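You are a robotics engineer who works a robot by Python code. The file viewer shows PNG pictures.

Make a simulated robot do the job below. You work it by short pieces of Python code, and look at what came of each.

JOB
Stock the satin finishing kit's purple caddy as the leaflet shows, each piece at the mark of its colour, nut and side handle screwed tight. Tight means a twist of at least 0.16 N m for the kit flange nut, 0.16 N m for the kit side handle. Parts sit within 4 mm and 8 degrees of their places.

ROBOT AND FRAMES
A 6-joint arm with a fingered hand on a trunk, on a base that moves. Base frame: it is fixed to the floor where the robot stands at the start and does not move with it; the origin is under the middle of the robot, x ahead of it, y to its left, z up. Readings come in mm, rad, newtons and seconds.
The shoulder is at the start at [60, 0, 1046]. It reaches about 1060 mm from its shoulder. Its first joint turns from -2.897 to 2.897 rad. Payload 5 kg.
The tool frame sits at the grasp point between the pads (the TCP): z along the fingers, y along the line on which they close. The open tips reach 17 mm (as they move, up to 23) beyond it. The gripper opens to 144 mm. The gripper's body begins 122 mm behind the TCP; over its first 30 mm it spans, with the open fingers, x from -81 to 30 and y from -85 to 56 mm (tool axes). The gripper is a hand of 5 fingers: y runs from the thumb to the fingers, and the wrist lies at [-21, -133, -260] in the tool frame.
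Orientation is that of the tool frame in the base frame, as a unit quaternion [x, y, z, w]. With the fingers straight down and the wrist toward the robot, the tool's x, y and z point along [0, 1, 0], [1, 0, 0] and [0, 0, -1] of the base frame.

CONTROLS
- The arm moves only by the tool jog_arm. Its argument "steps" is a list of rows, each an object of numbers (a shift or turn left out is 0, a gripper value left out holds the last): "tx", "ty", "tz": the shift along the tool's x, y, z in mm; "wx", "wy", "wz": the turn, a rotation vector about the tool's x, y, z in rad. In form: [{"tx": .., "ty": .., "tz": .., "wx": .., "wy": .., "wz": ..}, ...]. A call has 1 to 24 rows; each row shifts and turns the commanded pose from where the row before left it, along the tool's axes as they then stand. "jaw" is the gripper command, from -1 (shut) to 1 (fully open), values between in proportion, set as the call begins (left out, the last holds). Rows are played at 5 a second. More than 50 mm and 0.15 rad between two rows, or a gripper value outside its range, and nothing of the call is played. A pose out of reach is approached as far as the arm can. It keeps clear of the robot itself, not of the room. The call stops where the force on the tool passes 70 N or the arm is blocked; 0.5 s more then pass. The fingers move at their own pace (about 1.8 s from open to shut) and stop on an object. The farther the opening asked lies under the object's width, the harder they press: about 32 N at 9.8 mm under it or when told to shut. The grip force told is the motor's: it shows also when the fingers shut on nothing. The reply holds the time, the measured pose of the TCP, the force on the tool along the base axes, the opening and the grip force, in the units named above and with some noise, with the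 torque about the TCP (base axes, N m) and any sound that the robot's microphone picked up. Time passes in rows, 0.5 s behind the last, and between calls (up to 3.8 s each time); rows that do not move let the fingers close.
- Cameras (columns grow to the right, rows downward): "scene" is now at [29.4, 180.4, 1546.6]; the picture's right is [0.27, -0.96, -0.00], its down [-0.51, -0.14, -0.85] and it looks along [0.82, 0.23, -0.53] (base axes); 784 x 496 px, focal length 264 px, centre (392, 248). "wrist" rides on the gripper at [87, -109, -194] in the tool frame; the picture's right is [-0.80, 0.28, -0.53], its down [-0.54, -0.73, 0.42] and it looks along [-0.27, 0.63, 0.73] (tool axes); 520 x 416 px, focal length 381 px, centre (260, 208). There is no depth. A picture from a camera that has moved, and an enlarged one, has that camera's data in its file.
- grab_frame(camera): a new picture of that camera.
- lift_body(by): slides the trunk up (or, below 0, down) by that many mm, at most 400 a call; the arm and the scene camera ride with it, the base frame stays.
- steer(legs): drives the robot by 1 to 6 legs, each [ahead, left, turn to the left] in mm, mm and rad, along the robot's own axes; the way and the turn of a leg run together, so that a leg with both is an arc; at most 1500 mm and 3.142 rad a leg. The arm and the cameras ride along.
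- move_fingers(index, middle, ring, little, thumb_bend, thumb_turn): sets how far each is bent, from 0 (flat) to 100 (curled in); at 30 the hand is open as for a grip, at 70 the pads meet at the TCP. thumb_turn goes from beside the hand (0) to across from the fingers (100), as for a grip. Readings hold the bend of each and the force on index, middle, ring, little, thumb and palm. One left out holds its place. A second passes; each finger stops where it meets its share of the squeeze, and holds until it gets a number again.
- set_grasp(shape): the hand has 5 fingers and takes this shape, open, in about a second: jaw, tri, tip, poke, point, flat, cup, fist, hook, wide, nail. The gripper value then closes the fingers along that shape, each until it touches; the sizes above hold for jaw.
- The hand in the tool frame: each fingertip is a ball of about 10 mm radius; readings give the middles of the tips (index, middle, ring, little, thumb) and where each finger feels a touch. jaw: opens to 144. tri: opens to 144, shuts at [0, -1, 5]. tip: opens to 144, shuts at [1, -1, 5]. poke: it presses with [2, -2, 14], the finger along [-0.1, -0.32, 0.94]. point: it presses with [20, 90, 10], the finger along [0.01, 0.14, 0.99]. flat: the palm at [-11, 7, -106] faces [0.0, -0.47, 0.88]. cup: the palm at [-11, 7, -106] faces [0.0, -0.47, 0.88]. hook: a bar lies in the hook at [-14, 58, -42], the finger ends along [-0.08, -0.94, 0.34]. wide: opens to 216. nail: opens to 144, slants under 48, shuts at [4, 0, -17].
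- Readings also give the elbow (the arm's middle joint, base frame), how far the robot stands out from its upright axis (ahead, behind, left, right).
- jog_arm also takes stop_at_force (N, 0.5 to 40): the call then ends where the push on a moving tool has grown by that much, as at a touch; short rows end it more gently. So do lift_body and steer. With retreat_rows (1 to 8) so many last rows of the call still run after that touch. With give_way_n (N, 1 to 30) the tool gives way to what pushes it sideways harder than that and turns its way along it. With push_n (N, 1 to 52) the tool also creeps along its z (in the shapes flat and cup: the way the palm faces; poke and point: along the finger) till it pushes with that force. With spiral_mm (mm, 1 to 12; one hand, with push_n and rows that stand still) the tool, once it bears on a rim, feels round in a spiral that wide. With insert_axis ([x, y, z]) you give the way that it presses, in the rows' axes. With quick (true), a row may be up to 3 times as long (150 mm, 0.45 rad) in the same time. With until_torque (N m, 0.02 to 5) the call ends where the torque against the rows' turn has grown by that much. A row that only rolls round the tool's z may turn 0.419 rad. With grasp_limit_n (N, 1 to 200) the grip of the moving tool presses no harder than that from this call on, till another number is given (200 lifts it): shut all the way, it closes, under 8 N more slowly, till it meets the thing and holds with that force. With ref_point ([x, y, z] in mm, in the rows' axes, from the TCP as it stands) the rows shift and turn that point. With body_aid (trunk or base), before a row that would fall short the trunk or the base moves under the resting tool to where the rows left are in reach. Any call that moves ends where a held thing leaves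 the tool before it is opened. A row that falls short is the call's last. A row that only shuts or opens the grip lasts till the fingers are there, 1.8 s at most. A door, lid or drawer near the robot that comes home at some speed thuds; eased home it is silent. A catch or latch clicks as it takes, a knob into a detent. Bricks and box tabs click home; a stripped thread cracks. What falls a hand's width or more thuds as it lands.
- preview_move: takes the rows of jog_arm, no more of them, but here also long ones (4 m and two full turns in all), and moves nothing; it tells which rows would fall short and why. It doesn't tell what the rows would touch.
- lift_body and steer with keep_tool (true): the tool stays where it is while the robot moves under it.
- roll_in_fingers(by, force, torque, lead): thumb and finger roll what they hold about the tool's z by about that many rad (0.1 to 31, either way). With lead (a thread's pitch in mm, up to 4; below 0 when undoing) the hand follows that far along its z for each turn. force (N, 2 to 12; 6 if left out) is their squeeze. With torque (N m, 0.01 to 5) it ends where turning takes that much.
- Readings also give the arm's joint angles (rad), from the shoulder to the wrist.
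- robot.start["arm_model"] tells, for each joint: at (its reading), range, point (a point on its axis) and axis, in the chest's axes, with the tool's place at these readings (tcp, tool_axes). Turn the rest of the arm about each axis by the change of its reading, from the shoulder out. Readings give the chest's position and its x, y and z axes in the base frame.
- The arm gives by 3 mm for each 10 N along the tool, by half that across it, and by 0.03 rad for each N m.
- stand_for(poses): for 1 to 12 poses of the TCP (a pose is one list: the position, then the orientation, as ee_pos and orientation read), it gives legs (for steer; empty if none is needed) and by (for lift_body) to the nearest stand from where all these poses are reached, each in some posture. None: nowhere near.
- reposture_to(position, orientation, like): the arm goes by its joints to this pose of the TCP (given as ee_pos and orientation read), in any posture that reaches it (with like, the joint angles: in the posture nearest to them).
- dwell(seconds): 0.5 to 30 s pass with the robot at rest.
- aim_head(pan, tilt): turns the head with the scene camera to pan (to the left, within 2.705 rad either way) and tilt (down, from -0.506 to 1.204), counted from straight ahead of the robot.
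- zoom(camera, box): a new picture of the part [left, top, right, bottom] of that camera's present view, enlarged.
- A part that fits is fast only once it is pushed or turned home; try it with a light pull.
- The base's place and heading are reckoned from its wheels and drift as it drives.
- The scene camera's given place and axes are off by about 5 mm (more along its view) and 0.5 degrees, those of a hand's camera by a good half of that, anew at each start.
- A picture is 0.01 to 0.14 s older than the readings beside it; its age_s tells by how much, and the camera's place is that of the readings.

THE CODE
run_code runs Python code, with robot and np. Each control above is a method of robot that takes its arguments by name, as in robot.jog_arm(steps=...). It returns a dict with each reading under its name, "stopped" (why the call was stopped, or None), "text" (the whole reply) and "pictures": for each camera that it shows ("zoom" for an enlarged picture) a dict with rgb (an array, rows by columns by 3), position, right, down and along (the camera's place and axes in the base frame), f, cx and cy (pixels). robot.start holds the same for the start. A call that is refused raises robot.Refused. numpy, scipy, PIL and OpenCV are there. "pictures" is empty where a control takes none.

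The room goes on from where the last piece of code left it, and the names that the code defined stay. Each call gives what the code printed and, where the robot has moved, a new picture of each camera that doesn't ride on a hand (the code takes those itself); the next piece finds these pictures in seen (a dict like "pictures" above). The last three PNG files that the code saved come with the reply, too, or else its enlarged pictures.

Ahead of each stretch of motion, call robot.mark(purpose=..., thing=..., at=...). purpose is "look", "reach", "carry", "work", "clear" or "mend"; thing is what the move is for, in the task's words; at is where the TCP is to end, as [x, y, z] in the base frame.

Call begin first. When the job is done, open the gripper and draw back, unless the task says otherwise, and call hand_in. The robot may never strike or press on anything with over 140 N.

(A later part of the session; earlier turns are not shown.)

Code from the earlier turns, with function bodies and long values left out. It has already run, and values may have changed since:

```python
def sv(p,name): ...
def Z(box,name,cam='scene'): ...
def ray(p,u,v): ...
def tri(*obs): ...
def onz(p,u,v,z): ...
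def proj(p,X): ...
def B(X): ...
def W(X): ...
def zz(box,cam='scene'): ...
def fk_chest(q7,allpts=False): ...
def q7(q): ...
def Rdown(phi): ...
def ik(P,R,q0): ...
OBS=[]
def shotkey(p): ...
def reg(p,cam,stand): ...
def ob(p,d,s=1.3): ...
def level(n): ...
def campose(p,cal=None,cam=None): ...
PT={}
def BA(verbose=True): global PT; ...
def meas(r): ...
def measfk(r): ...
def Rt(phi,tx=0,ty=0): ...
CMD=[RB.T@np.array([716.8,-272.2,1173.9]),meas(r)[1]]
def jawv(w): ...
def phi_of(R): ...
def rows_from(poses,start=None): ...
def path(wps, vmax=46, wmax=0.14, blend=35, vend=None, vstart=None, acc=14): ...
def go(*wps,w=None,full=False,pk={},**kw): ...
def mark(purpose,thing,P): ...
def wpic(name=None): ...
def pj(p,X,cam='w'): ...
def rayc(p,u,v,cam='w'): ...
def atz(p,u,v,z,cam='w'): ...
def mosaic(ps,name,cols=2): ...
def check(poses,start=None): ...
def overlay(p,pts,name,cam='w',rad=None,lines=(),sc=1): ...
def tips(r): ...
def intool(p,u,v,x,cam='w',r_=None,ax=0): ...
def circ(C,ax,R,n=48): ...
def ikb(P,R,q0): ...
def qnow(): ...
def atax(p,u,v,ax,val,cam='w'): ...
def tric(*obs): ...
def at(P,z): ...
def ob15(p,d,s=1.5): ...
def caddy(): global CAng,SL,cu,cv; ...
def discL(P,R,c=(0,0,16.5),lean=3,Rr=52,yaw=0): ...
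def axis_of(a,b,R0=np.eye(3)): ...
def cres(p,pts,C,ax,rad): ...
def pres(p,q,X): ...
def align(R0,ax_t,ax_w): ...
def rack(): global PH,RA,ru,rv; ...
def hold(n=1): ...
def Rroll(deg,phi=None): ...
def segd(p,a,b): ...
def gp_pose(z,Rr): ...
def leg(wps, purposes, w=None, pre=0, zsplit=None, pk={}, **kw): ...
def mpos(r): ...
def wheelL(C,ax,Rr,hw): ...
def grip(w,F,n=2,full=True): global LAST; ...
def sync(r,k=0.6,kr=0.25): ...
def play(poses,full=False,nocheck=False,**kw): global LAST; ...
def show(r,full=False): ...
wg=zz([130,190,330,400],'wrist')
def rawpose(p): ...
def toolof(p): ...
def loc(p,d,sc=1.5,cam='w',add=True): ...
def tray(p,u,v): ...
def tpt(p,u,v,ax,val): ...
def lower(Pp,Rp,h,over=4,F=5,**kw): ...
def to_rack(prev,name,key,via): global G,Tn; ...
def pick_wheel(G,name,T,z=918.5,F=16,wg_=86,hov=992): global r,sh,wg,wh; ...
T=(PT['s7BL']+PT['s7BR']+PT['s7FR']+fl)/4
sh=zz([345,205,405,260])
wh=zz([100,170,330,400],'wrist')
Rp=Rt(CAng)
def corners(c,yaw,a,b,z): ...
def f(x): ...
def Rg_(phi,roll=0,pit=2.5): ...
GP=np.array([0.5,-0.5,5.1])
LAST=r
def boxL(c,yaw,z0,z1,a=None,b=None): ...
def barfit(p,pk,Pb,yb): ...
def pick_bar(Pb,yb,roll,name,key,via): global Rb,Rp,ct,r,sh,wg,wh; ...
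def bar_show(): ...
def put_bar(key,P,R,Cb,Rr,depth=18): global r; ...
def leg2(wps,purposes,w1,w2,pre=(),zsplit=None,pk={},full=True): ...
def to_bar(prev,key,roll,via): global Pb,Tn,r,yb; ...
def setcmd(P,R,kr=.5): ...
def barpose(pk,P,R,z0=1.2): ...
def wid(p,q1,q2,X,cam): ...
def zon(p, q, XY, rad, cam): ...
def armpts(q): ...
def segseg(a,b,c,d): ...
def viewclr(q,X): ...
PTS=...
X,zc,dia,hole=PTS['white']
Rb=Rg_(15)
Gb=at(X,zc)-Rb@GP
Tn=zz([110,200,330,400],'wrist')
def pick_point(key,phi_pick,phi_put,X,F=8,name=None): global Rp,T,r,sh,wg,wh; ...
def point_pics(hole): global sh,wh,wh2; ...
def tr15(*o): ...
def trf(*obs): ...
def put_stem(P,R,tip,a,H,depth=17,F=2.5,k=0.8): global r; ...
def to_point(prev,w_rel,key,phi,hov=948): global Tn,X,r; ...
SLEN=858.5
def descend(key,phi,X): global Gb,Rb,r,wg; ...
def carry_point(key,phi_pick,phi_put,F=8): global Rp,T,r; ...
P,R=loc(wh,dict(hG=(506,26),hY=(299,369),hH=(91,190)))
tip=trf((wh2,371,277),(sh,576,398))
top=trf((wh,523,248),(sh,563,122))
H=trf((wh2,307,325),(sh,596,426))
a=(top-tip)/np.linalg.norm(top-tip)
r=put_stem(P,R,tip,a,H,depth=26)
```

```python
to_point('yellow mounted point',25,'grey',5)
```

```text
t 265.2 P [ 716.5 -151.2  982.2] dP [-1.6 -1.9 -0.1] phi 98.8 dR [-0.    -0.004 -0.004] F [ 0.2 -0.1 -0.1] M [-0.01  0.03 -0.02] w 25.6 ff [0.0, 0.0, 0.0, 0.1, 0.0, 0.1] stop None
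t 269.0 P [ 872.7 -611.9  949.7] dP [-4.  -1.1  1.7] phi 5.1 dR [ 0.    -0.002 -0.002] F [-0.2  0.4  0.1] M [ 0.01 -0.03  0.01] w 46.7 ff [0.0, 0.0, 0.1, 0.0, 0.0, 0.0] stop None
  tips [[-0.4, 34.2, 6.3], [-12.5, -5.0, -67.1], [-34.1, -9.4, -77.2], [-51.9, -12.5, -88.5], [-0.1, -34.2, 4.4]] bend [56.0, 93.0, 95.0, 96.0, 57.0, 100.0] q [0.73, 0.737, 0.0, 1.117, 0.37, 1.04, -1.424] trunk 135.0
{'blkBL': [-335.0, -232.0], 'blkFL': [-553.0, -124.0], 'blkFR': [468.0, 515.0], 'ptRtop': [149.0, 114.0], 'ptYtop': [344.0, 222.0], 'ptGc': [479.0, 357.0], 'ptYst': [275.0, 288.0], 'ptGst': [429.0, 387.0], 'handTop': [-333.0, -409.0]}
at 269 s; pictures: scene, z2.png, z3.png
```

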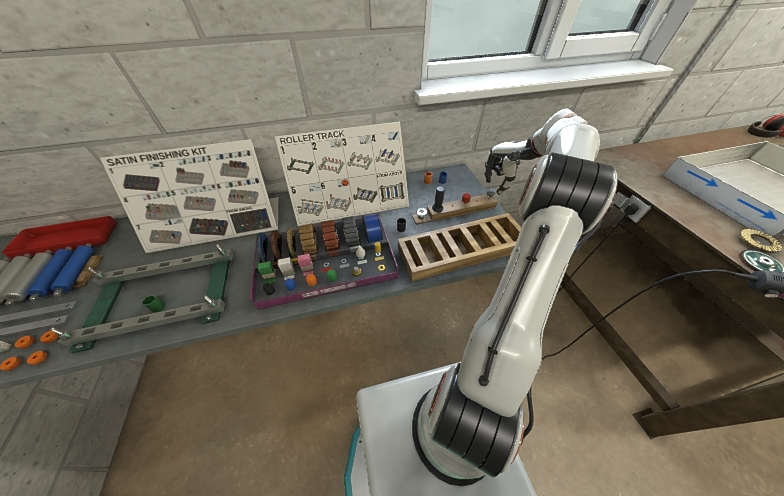

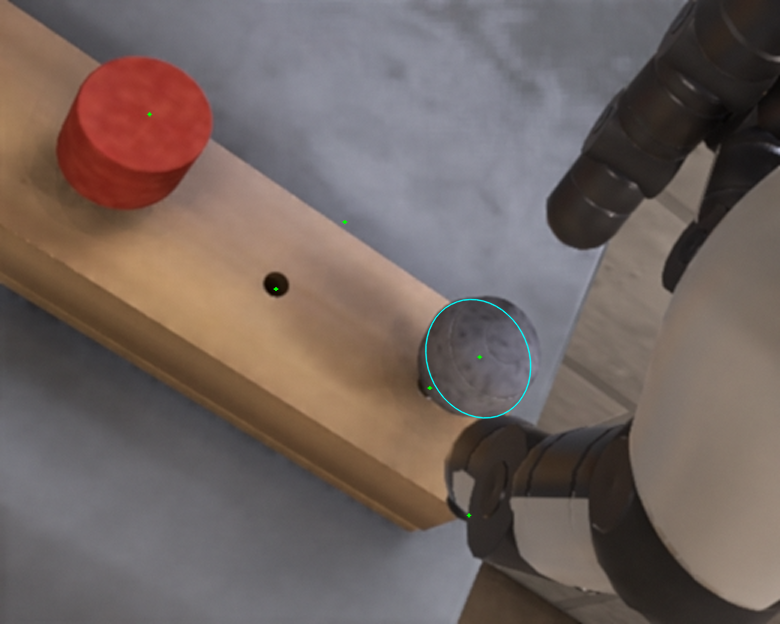

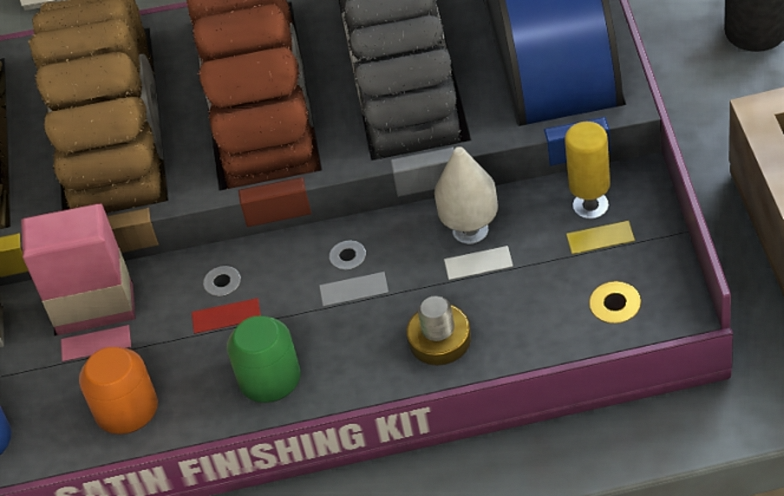

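```python
P,R=loc(Tn,dict(ptRtop=(145,114),ptGc=(478,356)),add=False);setcmd(P,R)
descend('grey',5,X);wg_grey=wg
carry_point('grey',5,110)
```

```text
loc shift [ 0.4438  0.0996  0.4834 -0.0002  0.0003  0.0004] res 0.5
tool [ 874.6 -611.9  949.3] vs CMD [ 0.3 -0.4  0.2] [-0.0027 -0.0011 -0.004 ]
t 270.8 P [ 876.4 -608.5  914.9] dP [-0.2  2.3 -0.5] phi 4.7 dR [0.001 0.002 0.006] F [-0.2 -0.4 -0.1] M [-0.01  0.01 -0.03] w 46.7 ff [0.0, 0.1, 0.1, 0.0, 0.1, 0.0] stop None
t 272.3 P [ 876.2 -608.5  915. ] dP [-0.5  2.3 -0.4] phi 4.7 dR [ 0.001 -0.     0.005] F [-0.7 -1.1 -0.8] M [-0.02 -0.03  0.01] w 23.5 ff [7.2, 0.1, 0.1, 0.0, 7.2, 0.1] stop None
   ['mean force: [-0.14, -0.1, -0.12]', 'touch: [[0.4, 13.9, 4.3], -, -, -, [-1.2, -17.1, 2.0]]']
  tips [[0.0, 20.9, 5.6], [-11.6, -4.2, -77.0], [-34.8, -8.1, -88.0], [-51.7, -9.6, -95.5], [-0.3, -24.6, 4.1]] bend [63.0, 98.0, 99.0, 100.0, 62.0, 100.0] q [0.723, 0.761, 0.0, 1.161, 0.422, 0.967, -1.442] trunk 135.0
t 277.8 P [720.3 -36.1 946.4] dP [ 0.9 -1.7 -1.3] phi 109.6 dR [-0.001 -0.001  0.008] F [-0.9 -0.3  0.2] M [ 0.06 -0.01 -0.02] w 23.0 ff [7.0, 0.1, 0.0, 0.1, 6.8, 0.1] stop None
   ['touch: [[-0.1, 13.1, 3.4], -, -, -, [-2.1, -17.0, 2.6]]']
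  tips [[0.0, 20.9, 5.6], [-12.3, -2.8, -83.9], [-36.0, -5.2, -92.4], [-51.7, -7.0, -100.5], [-0.3, -24.6, 4.1]] bend [63.0, 100.0, 100.0, 100.0, 63.0, 100.0] q [-0.058, 0.398, 0.0, 1.653, 0.176, 1.646, -2.594] trunk 135.0
{'hR': [458.0, 178.0], 'hG': [314.0, 340.0], 'hW': [124.0, 551.0], 'hY': [-137.0, 844.0], 'hH': [-385.0, 556.0], 'stud': [49.0, 191.0]}
at 278 s; pictures: scene, z1.png, z2.png, z3.png
```

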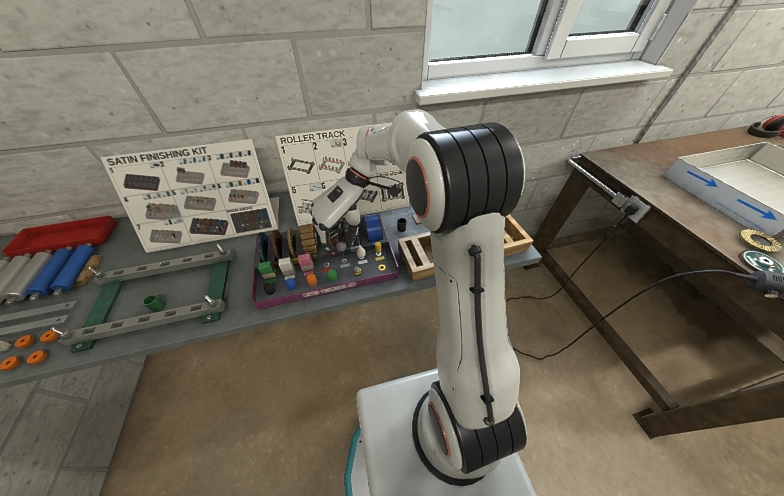

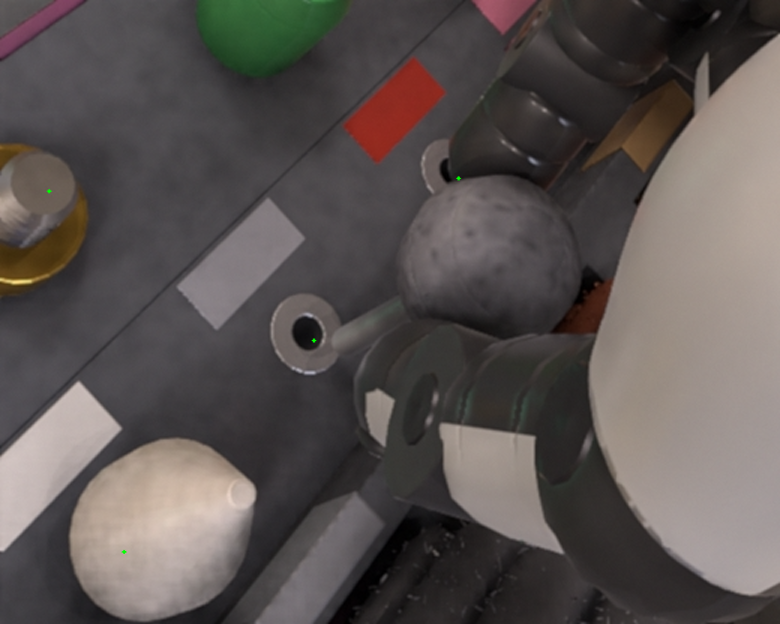

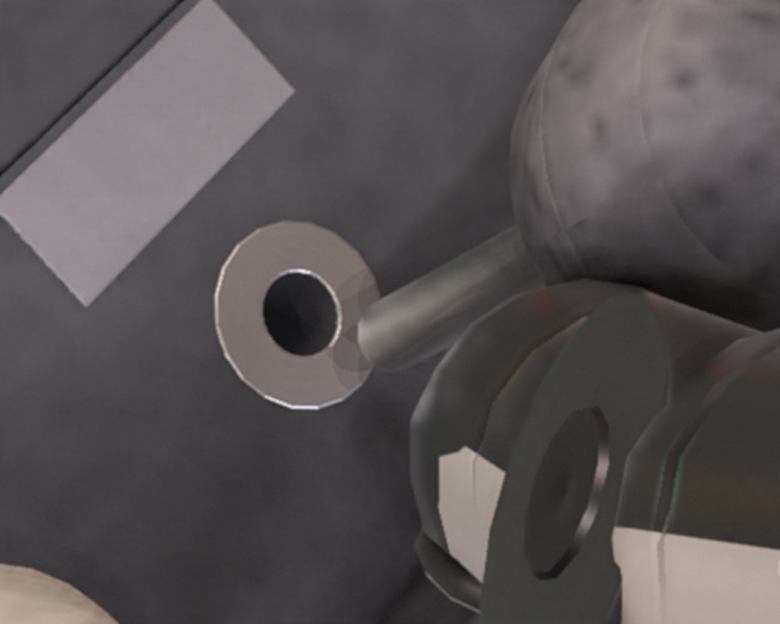

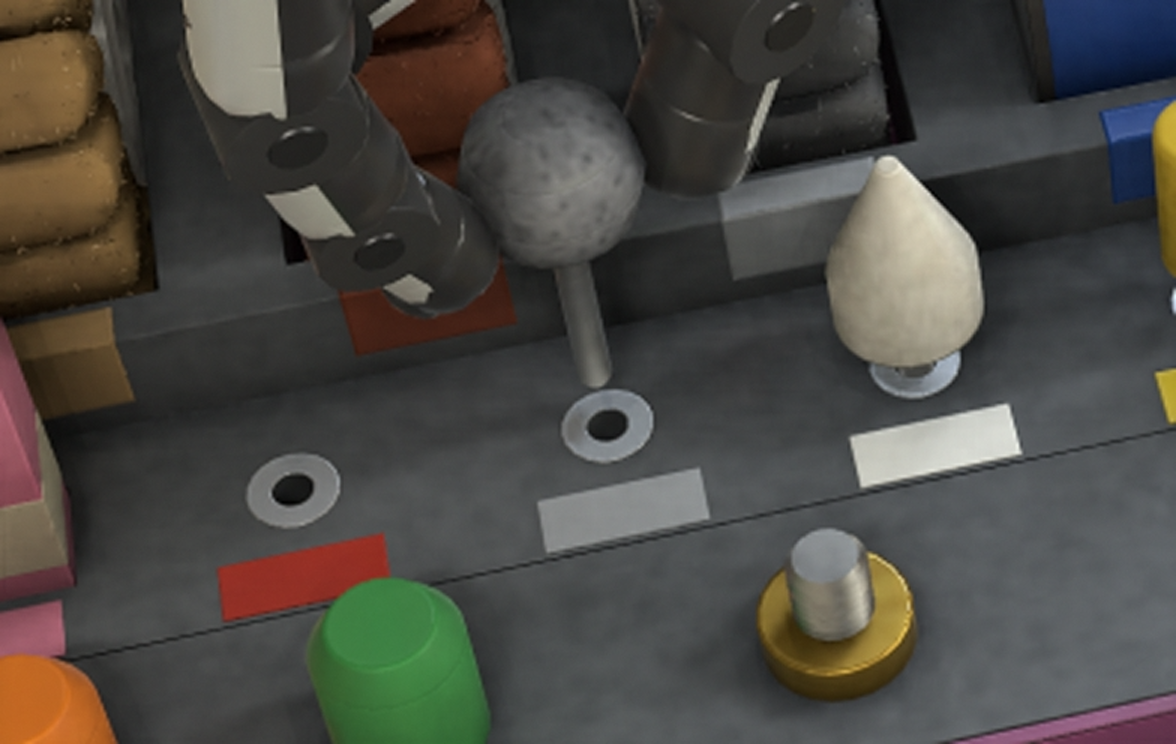

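```python
P,R=loc(wh,dict(hG=(307,333),stud=(44,182),hR=(452,168)))
loc(sh,dict(hG=(607,425),hR=(293,489),stud=(829,555)),1.5,'s')
tip=trf((wh2,388,331),(sh,594,374));top=trf((wh,490,264),(sh,552,173));H=trf((wh2,301,312),(sh,607,425))
a=(top-tip)/np.linalg.norm(top-tip);print('axis',a,np.linalg.norm(top-tip),'offset',H-tip,'tip in tool',R.T@(tip-P))
assert np.linalg.norm((H-tip)[:2])<6 and a[2]>.997
r=put_stem(P,R,tip,a,H,depth=26);print('tip z',meas(r)[0][2]-(P-tip)[2])
point_pics('hG')
```

```text
loc shift [ 0.9382  1.2102 -0.4579 -0.0012  0.0009  0.    ] res 1.3
tool [722.7 -35.  946.7] vs CMD [ 2.8  0.3 -0.3] [-0.0006 -0.0014  0.0034]
loc shift [-0.4223  0.1605  0.3761  0.      0.0003  0.0005] res 1.3
  tri [724.5  -34.09 889.14] [0.11, 0.11]
  tri [724.92 -34.55 941.6 ] [0.16, 0.16]
  tri [719.21 -34.48 881.28] [0.09, 0.09]
axis [ 0.00798194 -0.00877937  0.9999296 ] 52.458005049713 offset [-5.28633774 -0.38777347 -7.8652296 ] tip in tool [-1.88749554 -2.28605668 57.46475859]
t 279.3 P [714.6 -34.8 935.8] dP [-2.5  0.2 23. ] phi 109.7 dR [ 0.005  0.002 -0.   ] F [0.1 0.1 0.7] M [0.01 0.03 0.02] w 17.8 ff [0.1, 0.0, 0.0, 0.0, 0.0, 0.0] stop stopped in row 4: the held thing left the tool; the commanded pose is now the measured one
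  tips [[1.8, 13.6, 4.2], [-11.8, -4.6, -69.2], [-36.2, -10.4, -81.1], [-51.0, -11.6, -89.5], [1.5, -19.4, 3.1]] bend [68.0, 94.0, 96.0, 97.0, 64.0, 100.0] q [-0.066, 0.391, 0.0, 1.688, 0.19, 1.602, -2.585] trunk 135.0
tip z 878.2929150835583
{'hR': [499.0, 176.0], 'hG': [355.0, 343.0], 'hW': [165.0, 562.0], 'hY': [-98.0, 866.0], 'hH': [-353.0, 570.0], 'stud': [89.0, 192.0]}
at 279 s; pictures: scene, z1.png, z2.png, z3.png
```

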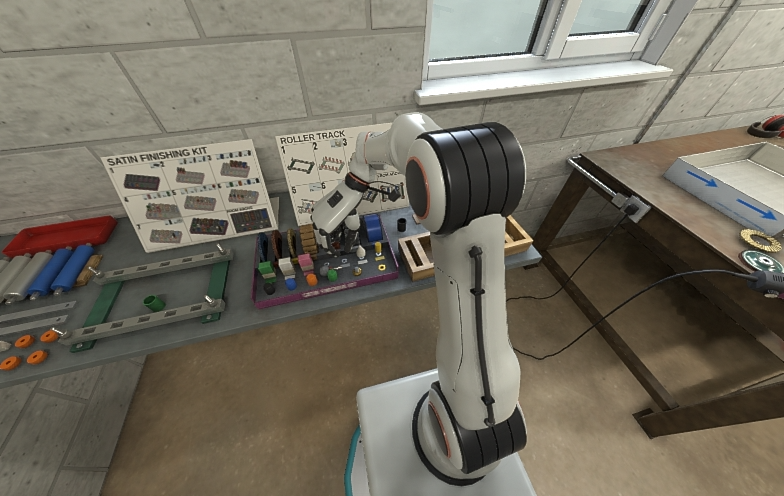

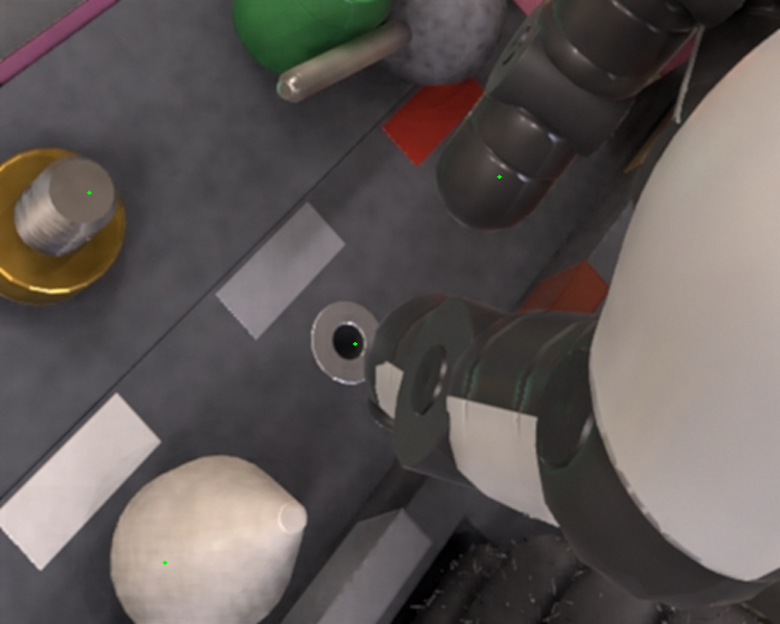

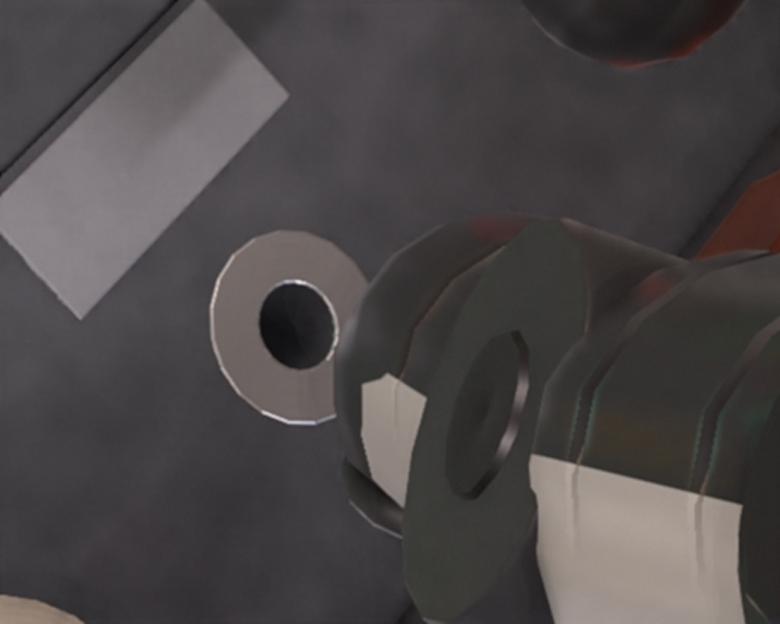

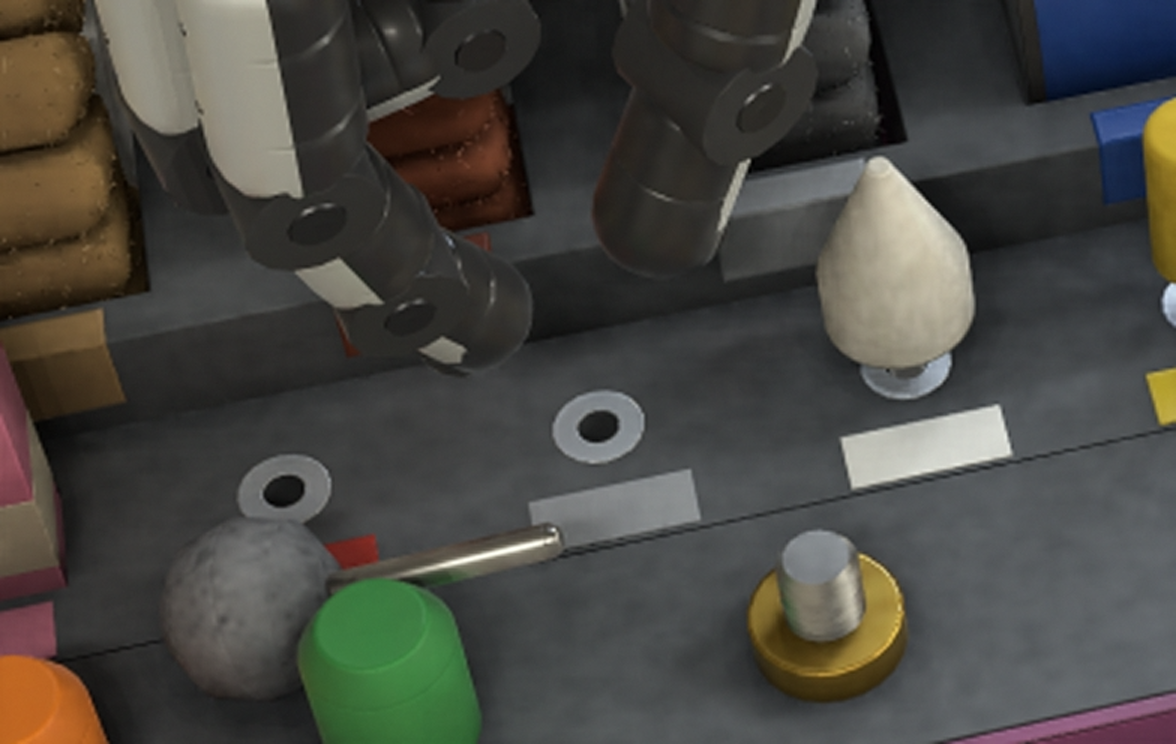

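```python
wi=zz([120,150,340,340],'wrist');reg(wi,'w',1);si=zz([290,240,370,292]);reg(si,'s',1)
overlay(wi,[PT[n] for n in ['hR','hG','stud','pegG','pegO']],'z1.png',sc=1.5);overlay(si,[PT[n] for n in ['hR','hG','stud','pegG','pegO']],'z2.png','s',sc=1.5);print({n:PT[n].round(1) for n in ['pegG','pegO','pegB','pegK']})
```

```text
{'pegG': array([666.1,   4.1, 909.5]), 'pegO': array([665.6,  62.4, 909.5]), 'pegB': array([665.5, 120.7, 909.5]), 'pegK': array([665.3, 180. , 909.6])}
at 279 s; pictures: z1.png, z2.png
```

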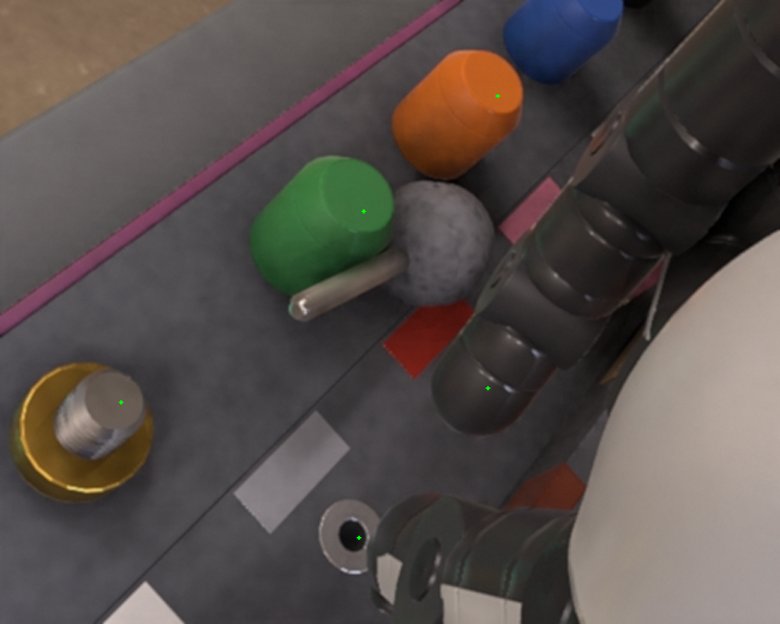

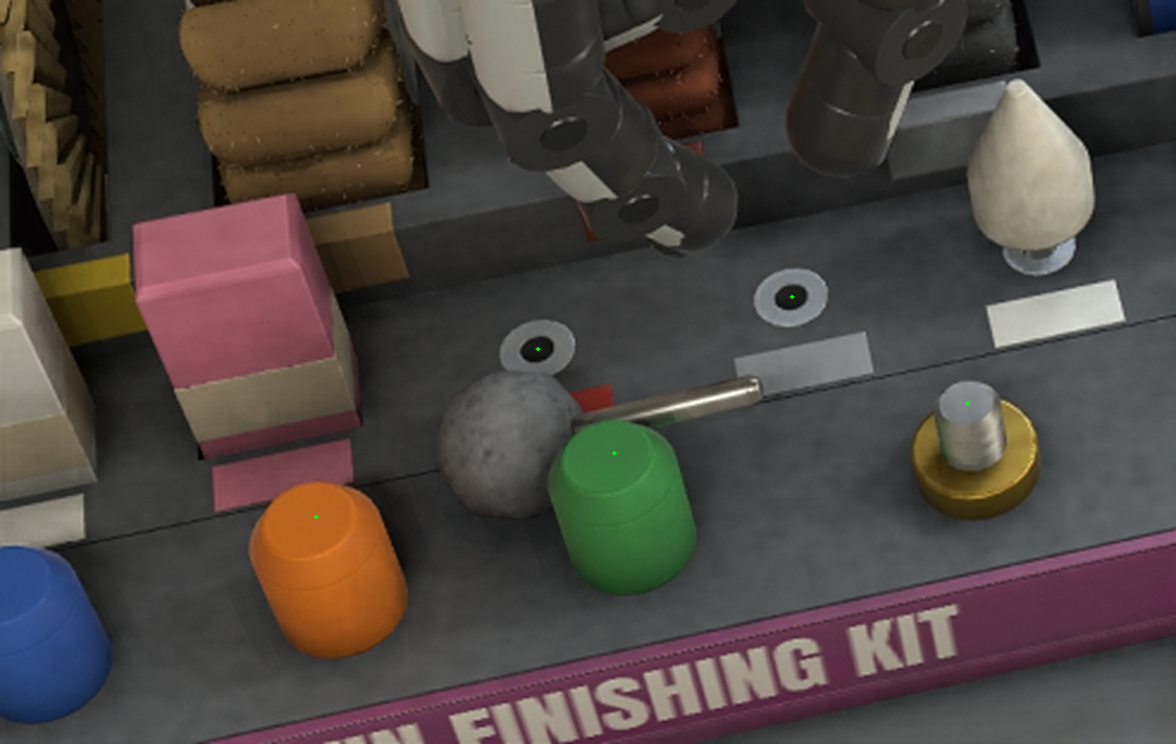

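```python
P,R=loc(wi,dict(hG=(352,536),stud=(112,398),pegG=(358,202),pegO=(492,86)))
loc(si,dict(hG=(791,297),hR=(537,349),stud=(967,403),pegG=(611,455),pegO=(313,519)),1.5,'s')
Bc=trf((wi,433,243),(si,512,443));Se=trf((wi,303,306),(si,750,389));sd=(Se-Bc)/np.linalg.norm(Se-Bc);print(sd,np.linalg.norm(Se-Bc),np.degrees(np.arcsin(sd[2])))
print('peg d',wid(si,(552/1.5,492/1.5),(692/1.5,500/1.5),PT['pegG'],'s'),'ball d',wid(si,(439/1.5,443/1.5),(586/1.5,443/1.5),Bc,'s'))
print('hand was at',P,'hole',H)
```

```text
loc shift [ 0.807   1.1391  2.3363 -0.0013  0.0009  0.0006] res 1.4
tool [717.4 -32.8 934.3] vs CMD [ 2.8  2.  -1.5] [ 0.0003 -0.0011  0.0007]
loc shift [ 0.1171 -0.1571  0.6868 -0.      0.      0.0004] res 0.7
  tri [684.39  24.86 896.06] [0.02, 0.02]
  tri [674.87 -24.47 909.64] [0.08, 0.08]
[-0.18298118 -0.9478805   0.26084562] 52.04396802190168 15.120244299111329
peg d 27.2 ball d 29.0
hand was at [717.4375079  -32.76935669 934.29646022] hole [719.21135841 -34.48049049 881.27949376]
at 279 s; pictures: none, as the robot has not moved
```

```python
q0=qnow()
for ph in (150,160,170):
    for roll in (0,-15,-25,15):
        q,e=ikb(Bc+[0,0,5],Rg_(ph,roll),q0);print('pick',ph,roll,q.round(2),round(e,1))
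for ph in (-200,-190):
    for roll in (0,-25):
        q,e=ikb(Bc+[0,0,5],Rg_(ph,roll),[-.4,.6,1.4,-.6,2.1,2.6]);print('pick',ph,roll,q.round(2),round(e,1))
for ph,roll in [(-140,-27),(-120,-27),(-100,-27),(-70,-27),(-45,-27),(100,37),(115,37),(100,25),(80,37)]:
    q,e=ikb(at(PT['hG'],945),Rg_(ph,roll),[-.4,0.1,2,-1,1.2,1.3] if ph<0 else [0,0.1,2,.3,1.2,-2]);print('put',ph,roll,q.round(2),round(e),viewclr(q,PT['hG']))
for X_,ph,roll in [((990,-520),-60,-40),((990,-520),-60,5),((1000,-560),50,50),((1000,-560),50,-13)]:
    q,e=ikb(at(X_,868),Rg_(ph,roll),[.4,.8,1.2,0,1,0]);print('bench',ph,roll,q.round(2),round(e))
```

```text
pick 150 0 [-0.3   0.57  1.51 -0.14  1.88 -3.  ] 13.6
pick 150 -15 [-0.35  0.74  1.27 -0.41  2.19 -3.  ] 1.3
pick 150 -25 [-0.39  0.85  1.13 -0.6   2.41 -3.  ] 3.5
pick 150 15 [-0.27  0.42  1.7   0.06  1.61 -3.  ] 39.5
pick 160 0 [-0.36  0.56  1.5  -0.22  1.86 -3.  ] 35.5
pick 160 -15 [-0.41  0.7   1.32 -0.46  2.13 -3.  ] 21.8
pick 160 -25 [-0.45  0.8   1.2  -0.62  2.31 -3.  ] 21.2
pick 160 15 [-0.33  0.43  1.67 -0.04  1.64 -3.  ] 60.8
pick 170 0 [-0.42  0.54  1.52 -0.3   1.83 -3.  ] 56.8
pick 170 -15 [-0.47  0.66  1.37 -0.51  2.05 -3.  ] 41.0
pick 170 -25 [-0.51  0.75  1.27 -0.66  2.21 -3.  ] 37.3
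pick 170 15 [-0.39  0.43  1.66 -0.13  1.63 -3.  ] 82.3
pick -200 0 [-0.31  0.64  1.41 -0.3   2.07  3.  ] 3.4
pick -200 -25 [-0.43  0.9   1.05 -0.83  2.6   3.  ] 4.8
pick -190 0 [-0.35  0.66  1.37 -0.42  2.14  2.86] 0.0
pick -190 -25 [-0.48  0.87  1.09 -0.91  2.58  2.9 ] 0.0
put -140 -27 [-0.61  0.61  1.43 -1.24  2.25  2.47] 0 [-37, -21, 79, 167, 64]
put -120 -27 [-0.68  0.46  1.67 -1.23  1.95  2.47] 0 [-31, -28, 54, 136, 45]
put -100 -27 [-0.72  0.3   1.9  -1.25  1.65  2.45] 0 [-12, -29, 18, 97, 24]
put -70 -27 [-0.68  0.05  2.22 -1.34  1.17  2.39] 0 [41, -31, -25, 27, 0]
put -45 -27 [-0.53 -0.12  2.41 -1.4   0.68  2.28] 0 [84, 12, -35, -19, -13]
put 100 37 [-0.02 -0.01  2.25  0.9   0.96 -3.  ] 13 [76, 70, 94, 90, 31]
put 115 37 [-0.03  0.09  2.09  0.63  1.17 -3.  ] 34 [74, 69, 105, 114, 45]
put 100 25 [-0.01  0.08  2.12  0.7   1.11 -2.83] 0 [75, 70, 107, 114, 46]
put 80 37 [-0.12 -0.13  2.42  1.32  0.58 -2.91] 0 [84, 59, 68, 46, 13]
bench -60 -40 [ 0.5   0.73  1.54  2.11  0.14 -1.33] 0
bench -60 5 [ 0.28  0.96  0.93 -0.96  1.03  0.8 ] 0
bench 50 50 [ 0.59  0.84  1.35 -1.43 -0.71  0.32] 0
bench 50 -13 [ 0.62  1.38  0.21  0.23  1.65 -1.93] 79
at 279 s; pictures: none, as the robot has not moved
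```

```python
setcmd(P,R,.3)
Rb=Rg_(-11,15);Gb=Bc-Rb@GP
r=leg([([715,-25,985],Rg_(85)),(at(Gb,975),Rg_(0,13)),(at(Gb,935),Rb)],[('mend','grey mounted point',Gb)],w=39,pk=dict(blend=40),full=True)
wi=zz([110,200,330,400],'wrist');reg(wi,'w',1);si=zz([290,240,370,292]);reg(si,'s',1)
pts=['hR','hG','stud','pegG','pegO','b3FR','b3FL']
overlay(wi,[PT[n] for n in pts]+[Bc,Se],'z1.png',sc=1.5);overlay(si,[PT[n] for n in pts]+[Bc]+tips(r)[0:5:4],'z2.png','s',sc=1.5);print({n:(pj(wi,PT[n])*1.5).round().tolist() for n in pts},pj(wi,Bc)*1.5)
```

```text
t 283.4 P [681.9  25.  937. ] dP [-2.9 -0.6  2. ] phi -10.5 dR [ 0.002 -0.002  0.003] F [-0.9 -0.5 -0.9] M [-0.   -0.01  0.01] w 38.9 ff [0.0, 0.0, 0.0, 0.0, 0.1, 0.0] stop None
  tips [[-0.3, 28.6, 5.4], [-11.2, -4.8, -66.9], [-35.3, -10.4, -77.9], [-51.7, -11.9, -87.5], [-0.6, -31.2, 4.0]] bend [59.0, 93.0, 95.0, 96.0, 60.0, 100.0] q [-0.752, 0.089, 0.0, 2.098, -1.206, 1.073, 1.121] trunk 135.0
{'hR': [385.0, 182.0], 'hG': [530.0, 265.0], 'stud': [651.0, 503.0], 'pegG': [474.0, 404.0], 'pegO': [261.0, 308.0], 'b3FR': [253.0, 160.0], 'b3FL': [127.0, 91.0]} [379.45841817 297.62998378]
at 283 s; pictures: scene, z1.png, z2.png
```

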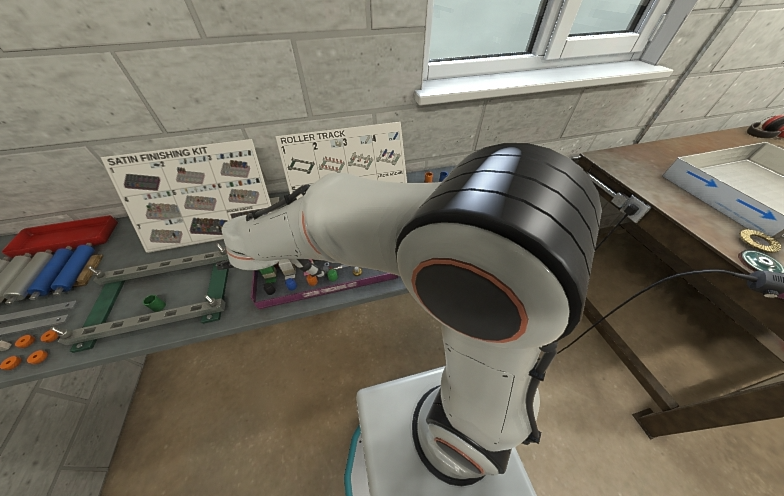

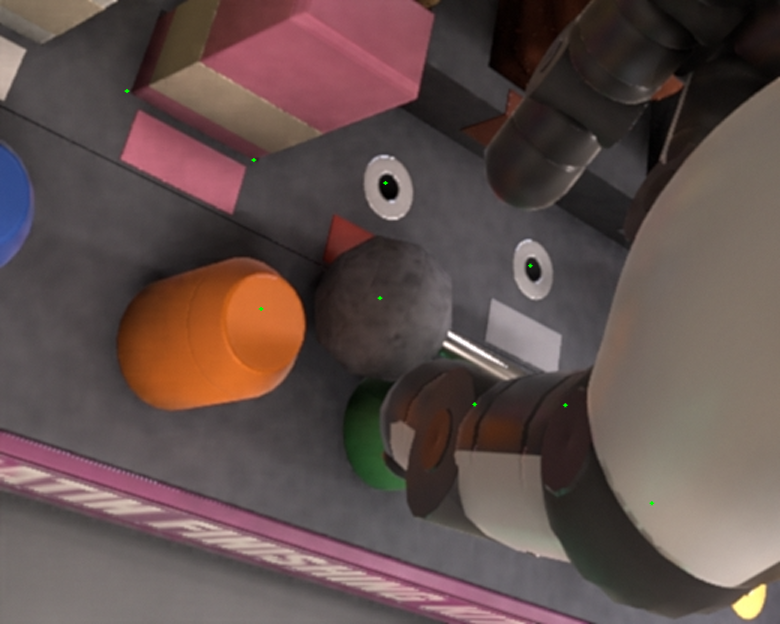

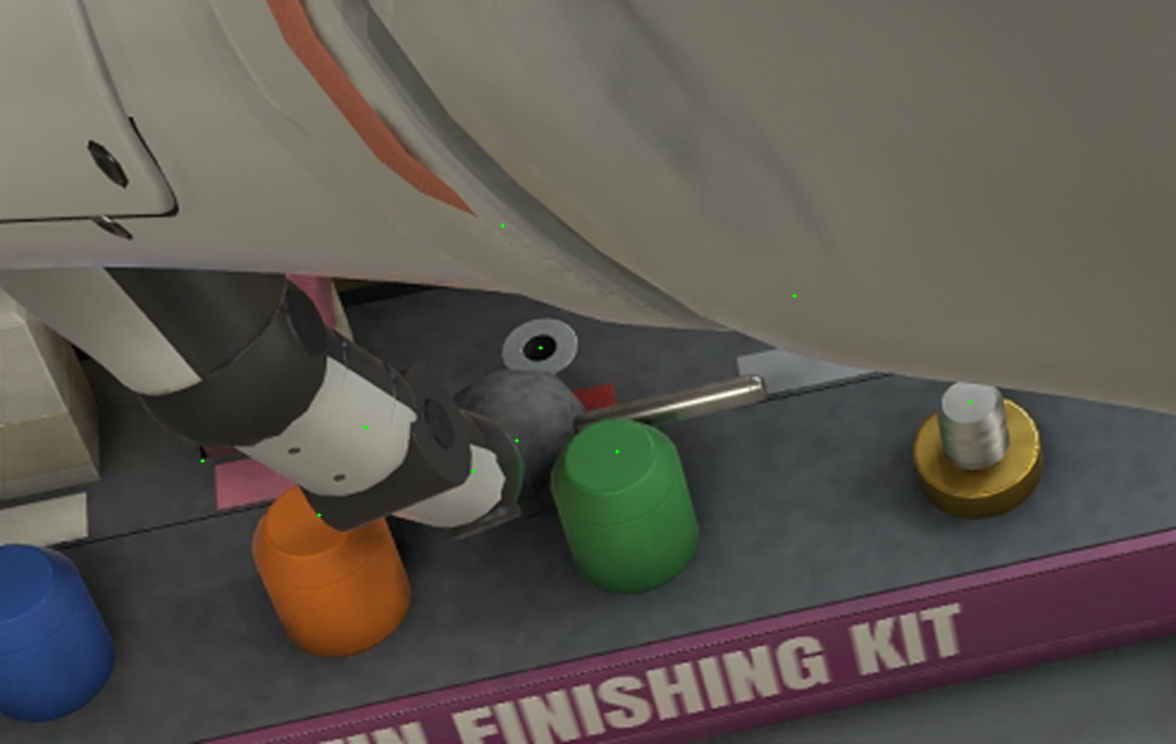

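```python
overlay(wi,[PT[n] for n in ['hR','hG','b3FL','b3FR','pegO','pegG']]+[Bc,Se],'z1.png',sc=1.5)
w0=wpic('z2.png')
sv(si,'z3.png')
print(Bc,Se,Gb,CMD[0]);show(LAST,True)
```

```text
[684.38972923  24.85767285 896.06423845] [674.8666628  -24.47378981 909.63967969] [684.82225119  25.63075003 901.13624756] [683.06036042  25.27929199 936.2       ]
t 283.4 P [681.9  25.  937. ] dP [-1.2 -0.2  0.8] phi -10.5 dR [ 0.002 -0.002  0.002] F [-0.9 -0.5 -0.9] M [-0.   -0.01  0.01] w 38.9 ff [0.0, 0.0, 0.0, 0.0, 0.1, 0.0] stop None
  tips [[-0.3, 28.6, 5.4], [-11.2, -4.8, -66.9], [-35.3, -10.4, -77.9], [-51.7, -11.9, -87.5], [-0.6, -31.2, 4.0]] bend [59.0, 93.0, 95.0, 96.0, 60.0, 100.0] q [-0.752, 0.089, 0.0, 2.098, -1.206, 1.073, 1.121] trunk 135.0
at 283 s; pictures: z1.png, z2.png, z3.png
```

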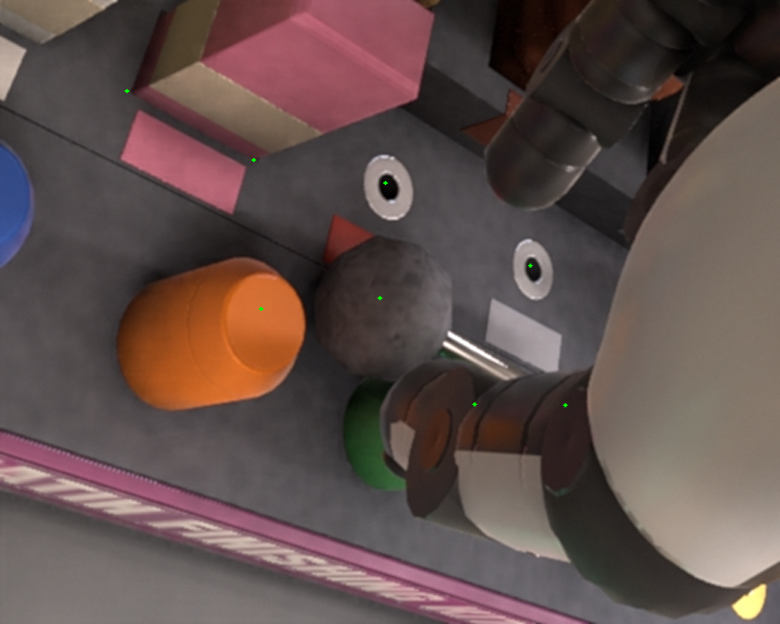

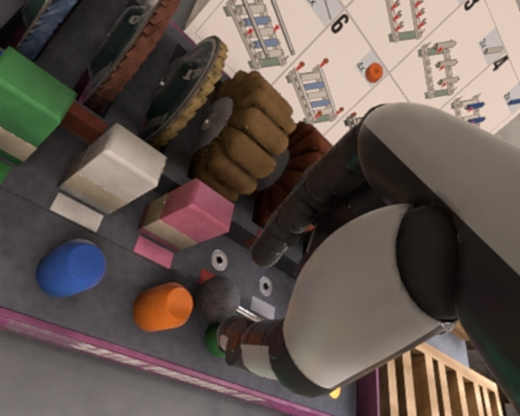

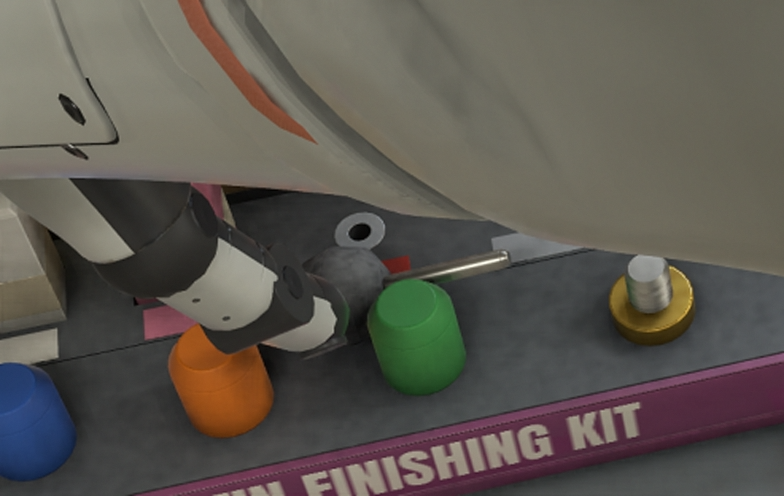

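```python
P,R=loc(wi,{'hR':(388,187),'hG':(533,269),'b3FL':(133,96),'b3FR':(257,158),'pegO':(264,321)})
print('ball from wrist',atz(wi,383/1.5,307/1.5,896.3),'Bc',Bc.round(1))
for phi,roll in [(92,-40),(92,-30),(92,0),(-88,-40),(2,-40)]:
    Rr=Rg_(phi,roll);Pp=np.array([695,-246,915.])
    print(phi,roll,ikb(Pp,Rr,qnow()))
print(robot.start['arm_model'])
```

```text
loc shift [-0.9224 -1.2287  0.7408 -0.0006 -0.0004 -0.0005] res 3.4
tool [683.3  27.5 936.9] vs CMD [0.2 2.2 0.7] [ 0.0015 -0.0023 -0.0002]
ball from wrist [683.4  25.  896.3] Bc [684.4  24.9 896.1]
92 -40 (array([ 0.28149904,  0.84894495,  1.20117572, -0.45419379,  2.44544372, -2.6208308 ]), np.float64(4.848567455260461e-13))
92 -30 (array([ 0.29858776,  0.7184731 ,  1.35197544, -0.27359758,  2.19275265, -2.57868491]), np.float64(7.55739964646882e-11))
92 0 (array([ 0.37831586,  0.36252571,  1.79289278, -2.01903345, -1.6272623 ,  1.376962  ]), np.float64(1.2709020379695875e-07))
-88 -40 (array([-0.30487905, -0.07023825,  2.56563   , -1.68339764,  0.99388042,  2.9576462 ]), np.float64(2.6747036935869954))
2 -40 (array([ 0.6296858 ,  0.19844747,  2.24564428,  0.97320115,  1.12619257, -1.65804195]), np.float64(2.3583025137538753e-07))
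{'at': [1.06692, -0.13456, 0.0, 1.72037, 0.14975, 1.50029, -1.60047], 'range': [[-2.86234, 2.86234], [-1.46608, 2.05949], [0.0, 0.0], [0.03491, 2.56563], [-2.86234, 2.86234], [-2.86234, 2.86234], [-3.00197, 3.00197]], 'point': [[59.8, 0.3, -171.4], [59.8, 0.4, 0.3], [52.9, 12.9, 105.4], [55.6, 8.1, 356.0], [119.2, -107.4, 393.2], [253.9, -351.7, 389.2], [296.0, -351.7, 333.3]], 'axis': [[0.0002, -0.0003, -1.0], [0.8757, 0.4828, 0.0], [0.0, 0.0, 0.0], [0.8757, 0.4828, 0.0], [0.4827, -0.8757, -0.0146], [0.9922, -0.0263, 0.1218], [0.6021, -0.0008, -0.7984]], 'slides': [False, False, False, False, False, False, False], 'tcp': [387.3, -330.6, 129.0], 'tool_axes': [[0.0006, 1.0, -0.0005], [1.0, -0.0006, 0.0004], [0.0004, -0.0005, -1.0]]}
at 283 s; pictures: none, as the robot has not moved
```

```python
OBS[:]=[o for o in OBS if not (shotkey(o[0])==shotkey(wi) and o[1]=='pegO')]
P,R=loc(wi,{},add=False);print(atz(wi,383/1.5,307/1.5,896.3))
def track(wps,q=None,start=None):
    st=(CMD[0].copy(),CMD[1].copy())
    if start: CMD[:]=start
    ps=path(wps,vmax=20,wmax=.06);CMD[:]=st;q=qnow() if q is None else q;Q=[];E=[]
    for P_,R_ in ps:
        q,e=ikb(P_,R_,q);Q.append(q);E.append(e)
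    Q=np.array(Q);print('err',round(max(E),2),'min',Q.min(0).round(2),'max',Q.max(0).round(2),'maxstep',np.abs(np.diff(Q,axis=0)).max(0).round(2),'end',Q[-1].round(2));return Q
for phi,roll in [(92,-40),(92,-30),(2,-40),(45,-40)]:
    print(phi,roll)
    Q=track([([685,25,1000],Rb),([680,-150,1010],Rg_(phi/2,0)),([695,-246,980],Rg_(phi,roll)),([695,-246,915],Rg_(phi,roll)),([733,-246,940],Rg_(phi,0))])
```

```text
loc shift [-0.7303 -0.6009 -0.6316  0.0007 -0.0004 -0.0003] res 2.4
tool [682.3  27.9 937.8] vs CMD [-0.8  2.6  1.6] [ 0.0005 -0.0018 -0.0008]
[682.9  24.8 896.3]
92 -40
err 0.0 min [-0.75 -0.29  1.17 -1.19  0.57 -2.71] max [0.35 0.83 2.28 0.49 2.61 1.08] maxstep [0.07 0.05 0.06 0.19 0.13 0.26] end [ 0.35  0.42  1.64  0.11  1.71 -2.7 ]
92 -30
err 0.0 min [-0.75 -0.29  1.32 -1.19  0.57 -2.7 ] max [0.35 0.71 2.28 0.49 2.33 1.08] maxstep [0.07 0.05 0.06 0.19 0.09 0.25] end [ 0.35  0.42  1.64  0.11  1.71 -2.7 ]
2 -40
err 0.0 min [-0.75 -0.37  2.04 -1.19  0.37 -1.63] max [0.63 0.18 2.35 0.98 1.18 1.08] maxstep [0.11 0.06 0.06 0.25 0.09 0.28] end [ 0.22 -0.09  2.28  0.46  0.37 -0.82]
45 -40
err 0.0 min [-0.75 -0.33  1.68 -1.19  0.56 -2.  ] max [0.52 0.54 2.31 0.59 1.82 1.08] maxstep [0.09 0.06 0.06 0.24 0.1  0.31] end [ 0.39  0.13  2.04  0.59  1.04 -2.  ]
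at 283 s; pictures: none, as the robot has not moved
```

```python
setcmd([682.3,26.8,937.2],R,.3)
Bc=np.array([683.6,24.9,896.3]);Gb=Bc-Rb@GP
mark('mend','grey mounted point',Gb)
r=go((at(Gb,922),Rb),(Gb,Rb),stop_at_force=2.5,pk=dict(vmax=4,vstart=4,vend=2,blend=6,wmax=.02),full=True)
wg=zz([190,230,330,342],'wrist');reg(wg,'w',1);P,R=toolof(wg);c_=P+R@GP
tp=[P+R@np.array(t) for t in r['fingertips']]
overlay(wg,[c_,tp[0],tp[4]],'z1.png',lines=[circ(c_,c_-campose(wg,cam='w')[1],14.5)],sc=1.5);print(pj(wg,c_)*1.5,c_)
c2=pj(seen['scene'],Bc,'s');sg_=zz([c2[0]-30,c2[1]-19,c2[0]+30,c2[1]+19]);reg(sg_,'s',1);overlay(sg_,[Bc,tp[4]],'z2.png','s',sc=1.5)
```

```text
t 286.2 P [684.7  23.5 903.9] dP [ 0.7 -2.1  2.5] phi -10.2 dR [ 0.001 -0.002 -0.003] F [0.3 0.6 0.6] M [-0.06  0.02  0.  ] w 39.0 ff [0.0, 0.0, 0.0, 0.1, 0.8, 0.0] stop stopped in row 10: the force on the tool changed by as much as was asked; the commanded pose now lies on the row's line, as far along as the tool got
   ['touch: [-, -, -, -, [5.0, -35.2, 17.3]]']
  tips [[-0.3, 28.6, 5.4], [-11.2, -4.8, -66.9], [-35.3, -10.4, -77.9], [-51.7, -11.9, -87.5], [-0.6, -31.2, 4.0]] bend [59.0, 93.0, 95.0, 96.0, 60.0, 100.0] q [-0.744, 0.143, 0.0, 2.128, -1.241, 1.005, 1.22] trunk 135.0
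[353.76393264 333.55530283] [684.31340535  24.43793314 898.4068489 ]
at 286 s; pictures: scene, z1.png, z2.png
```

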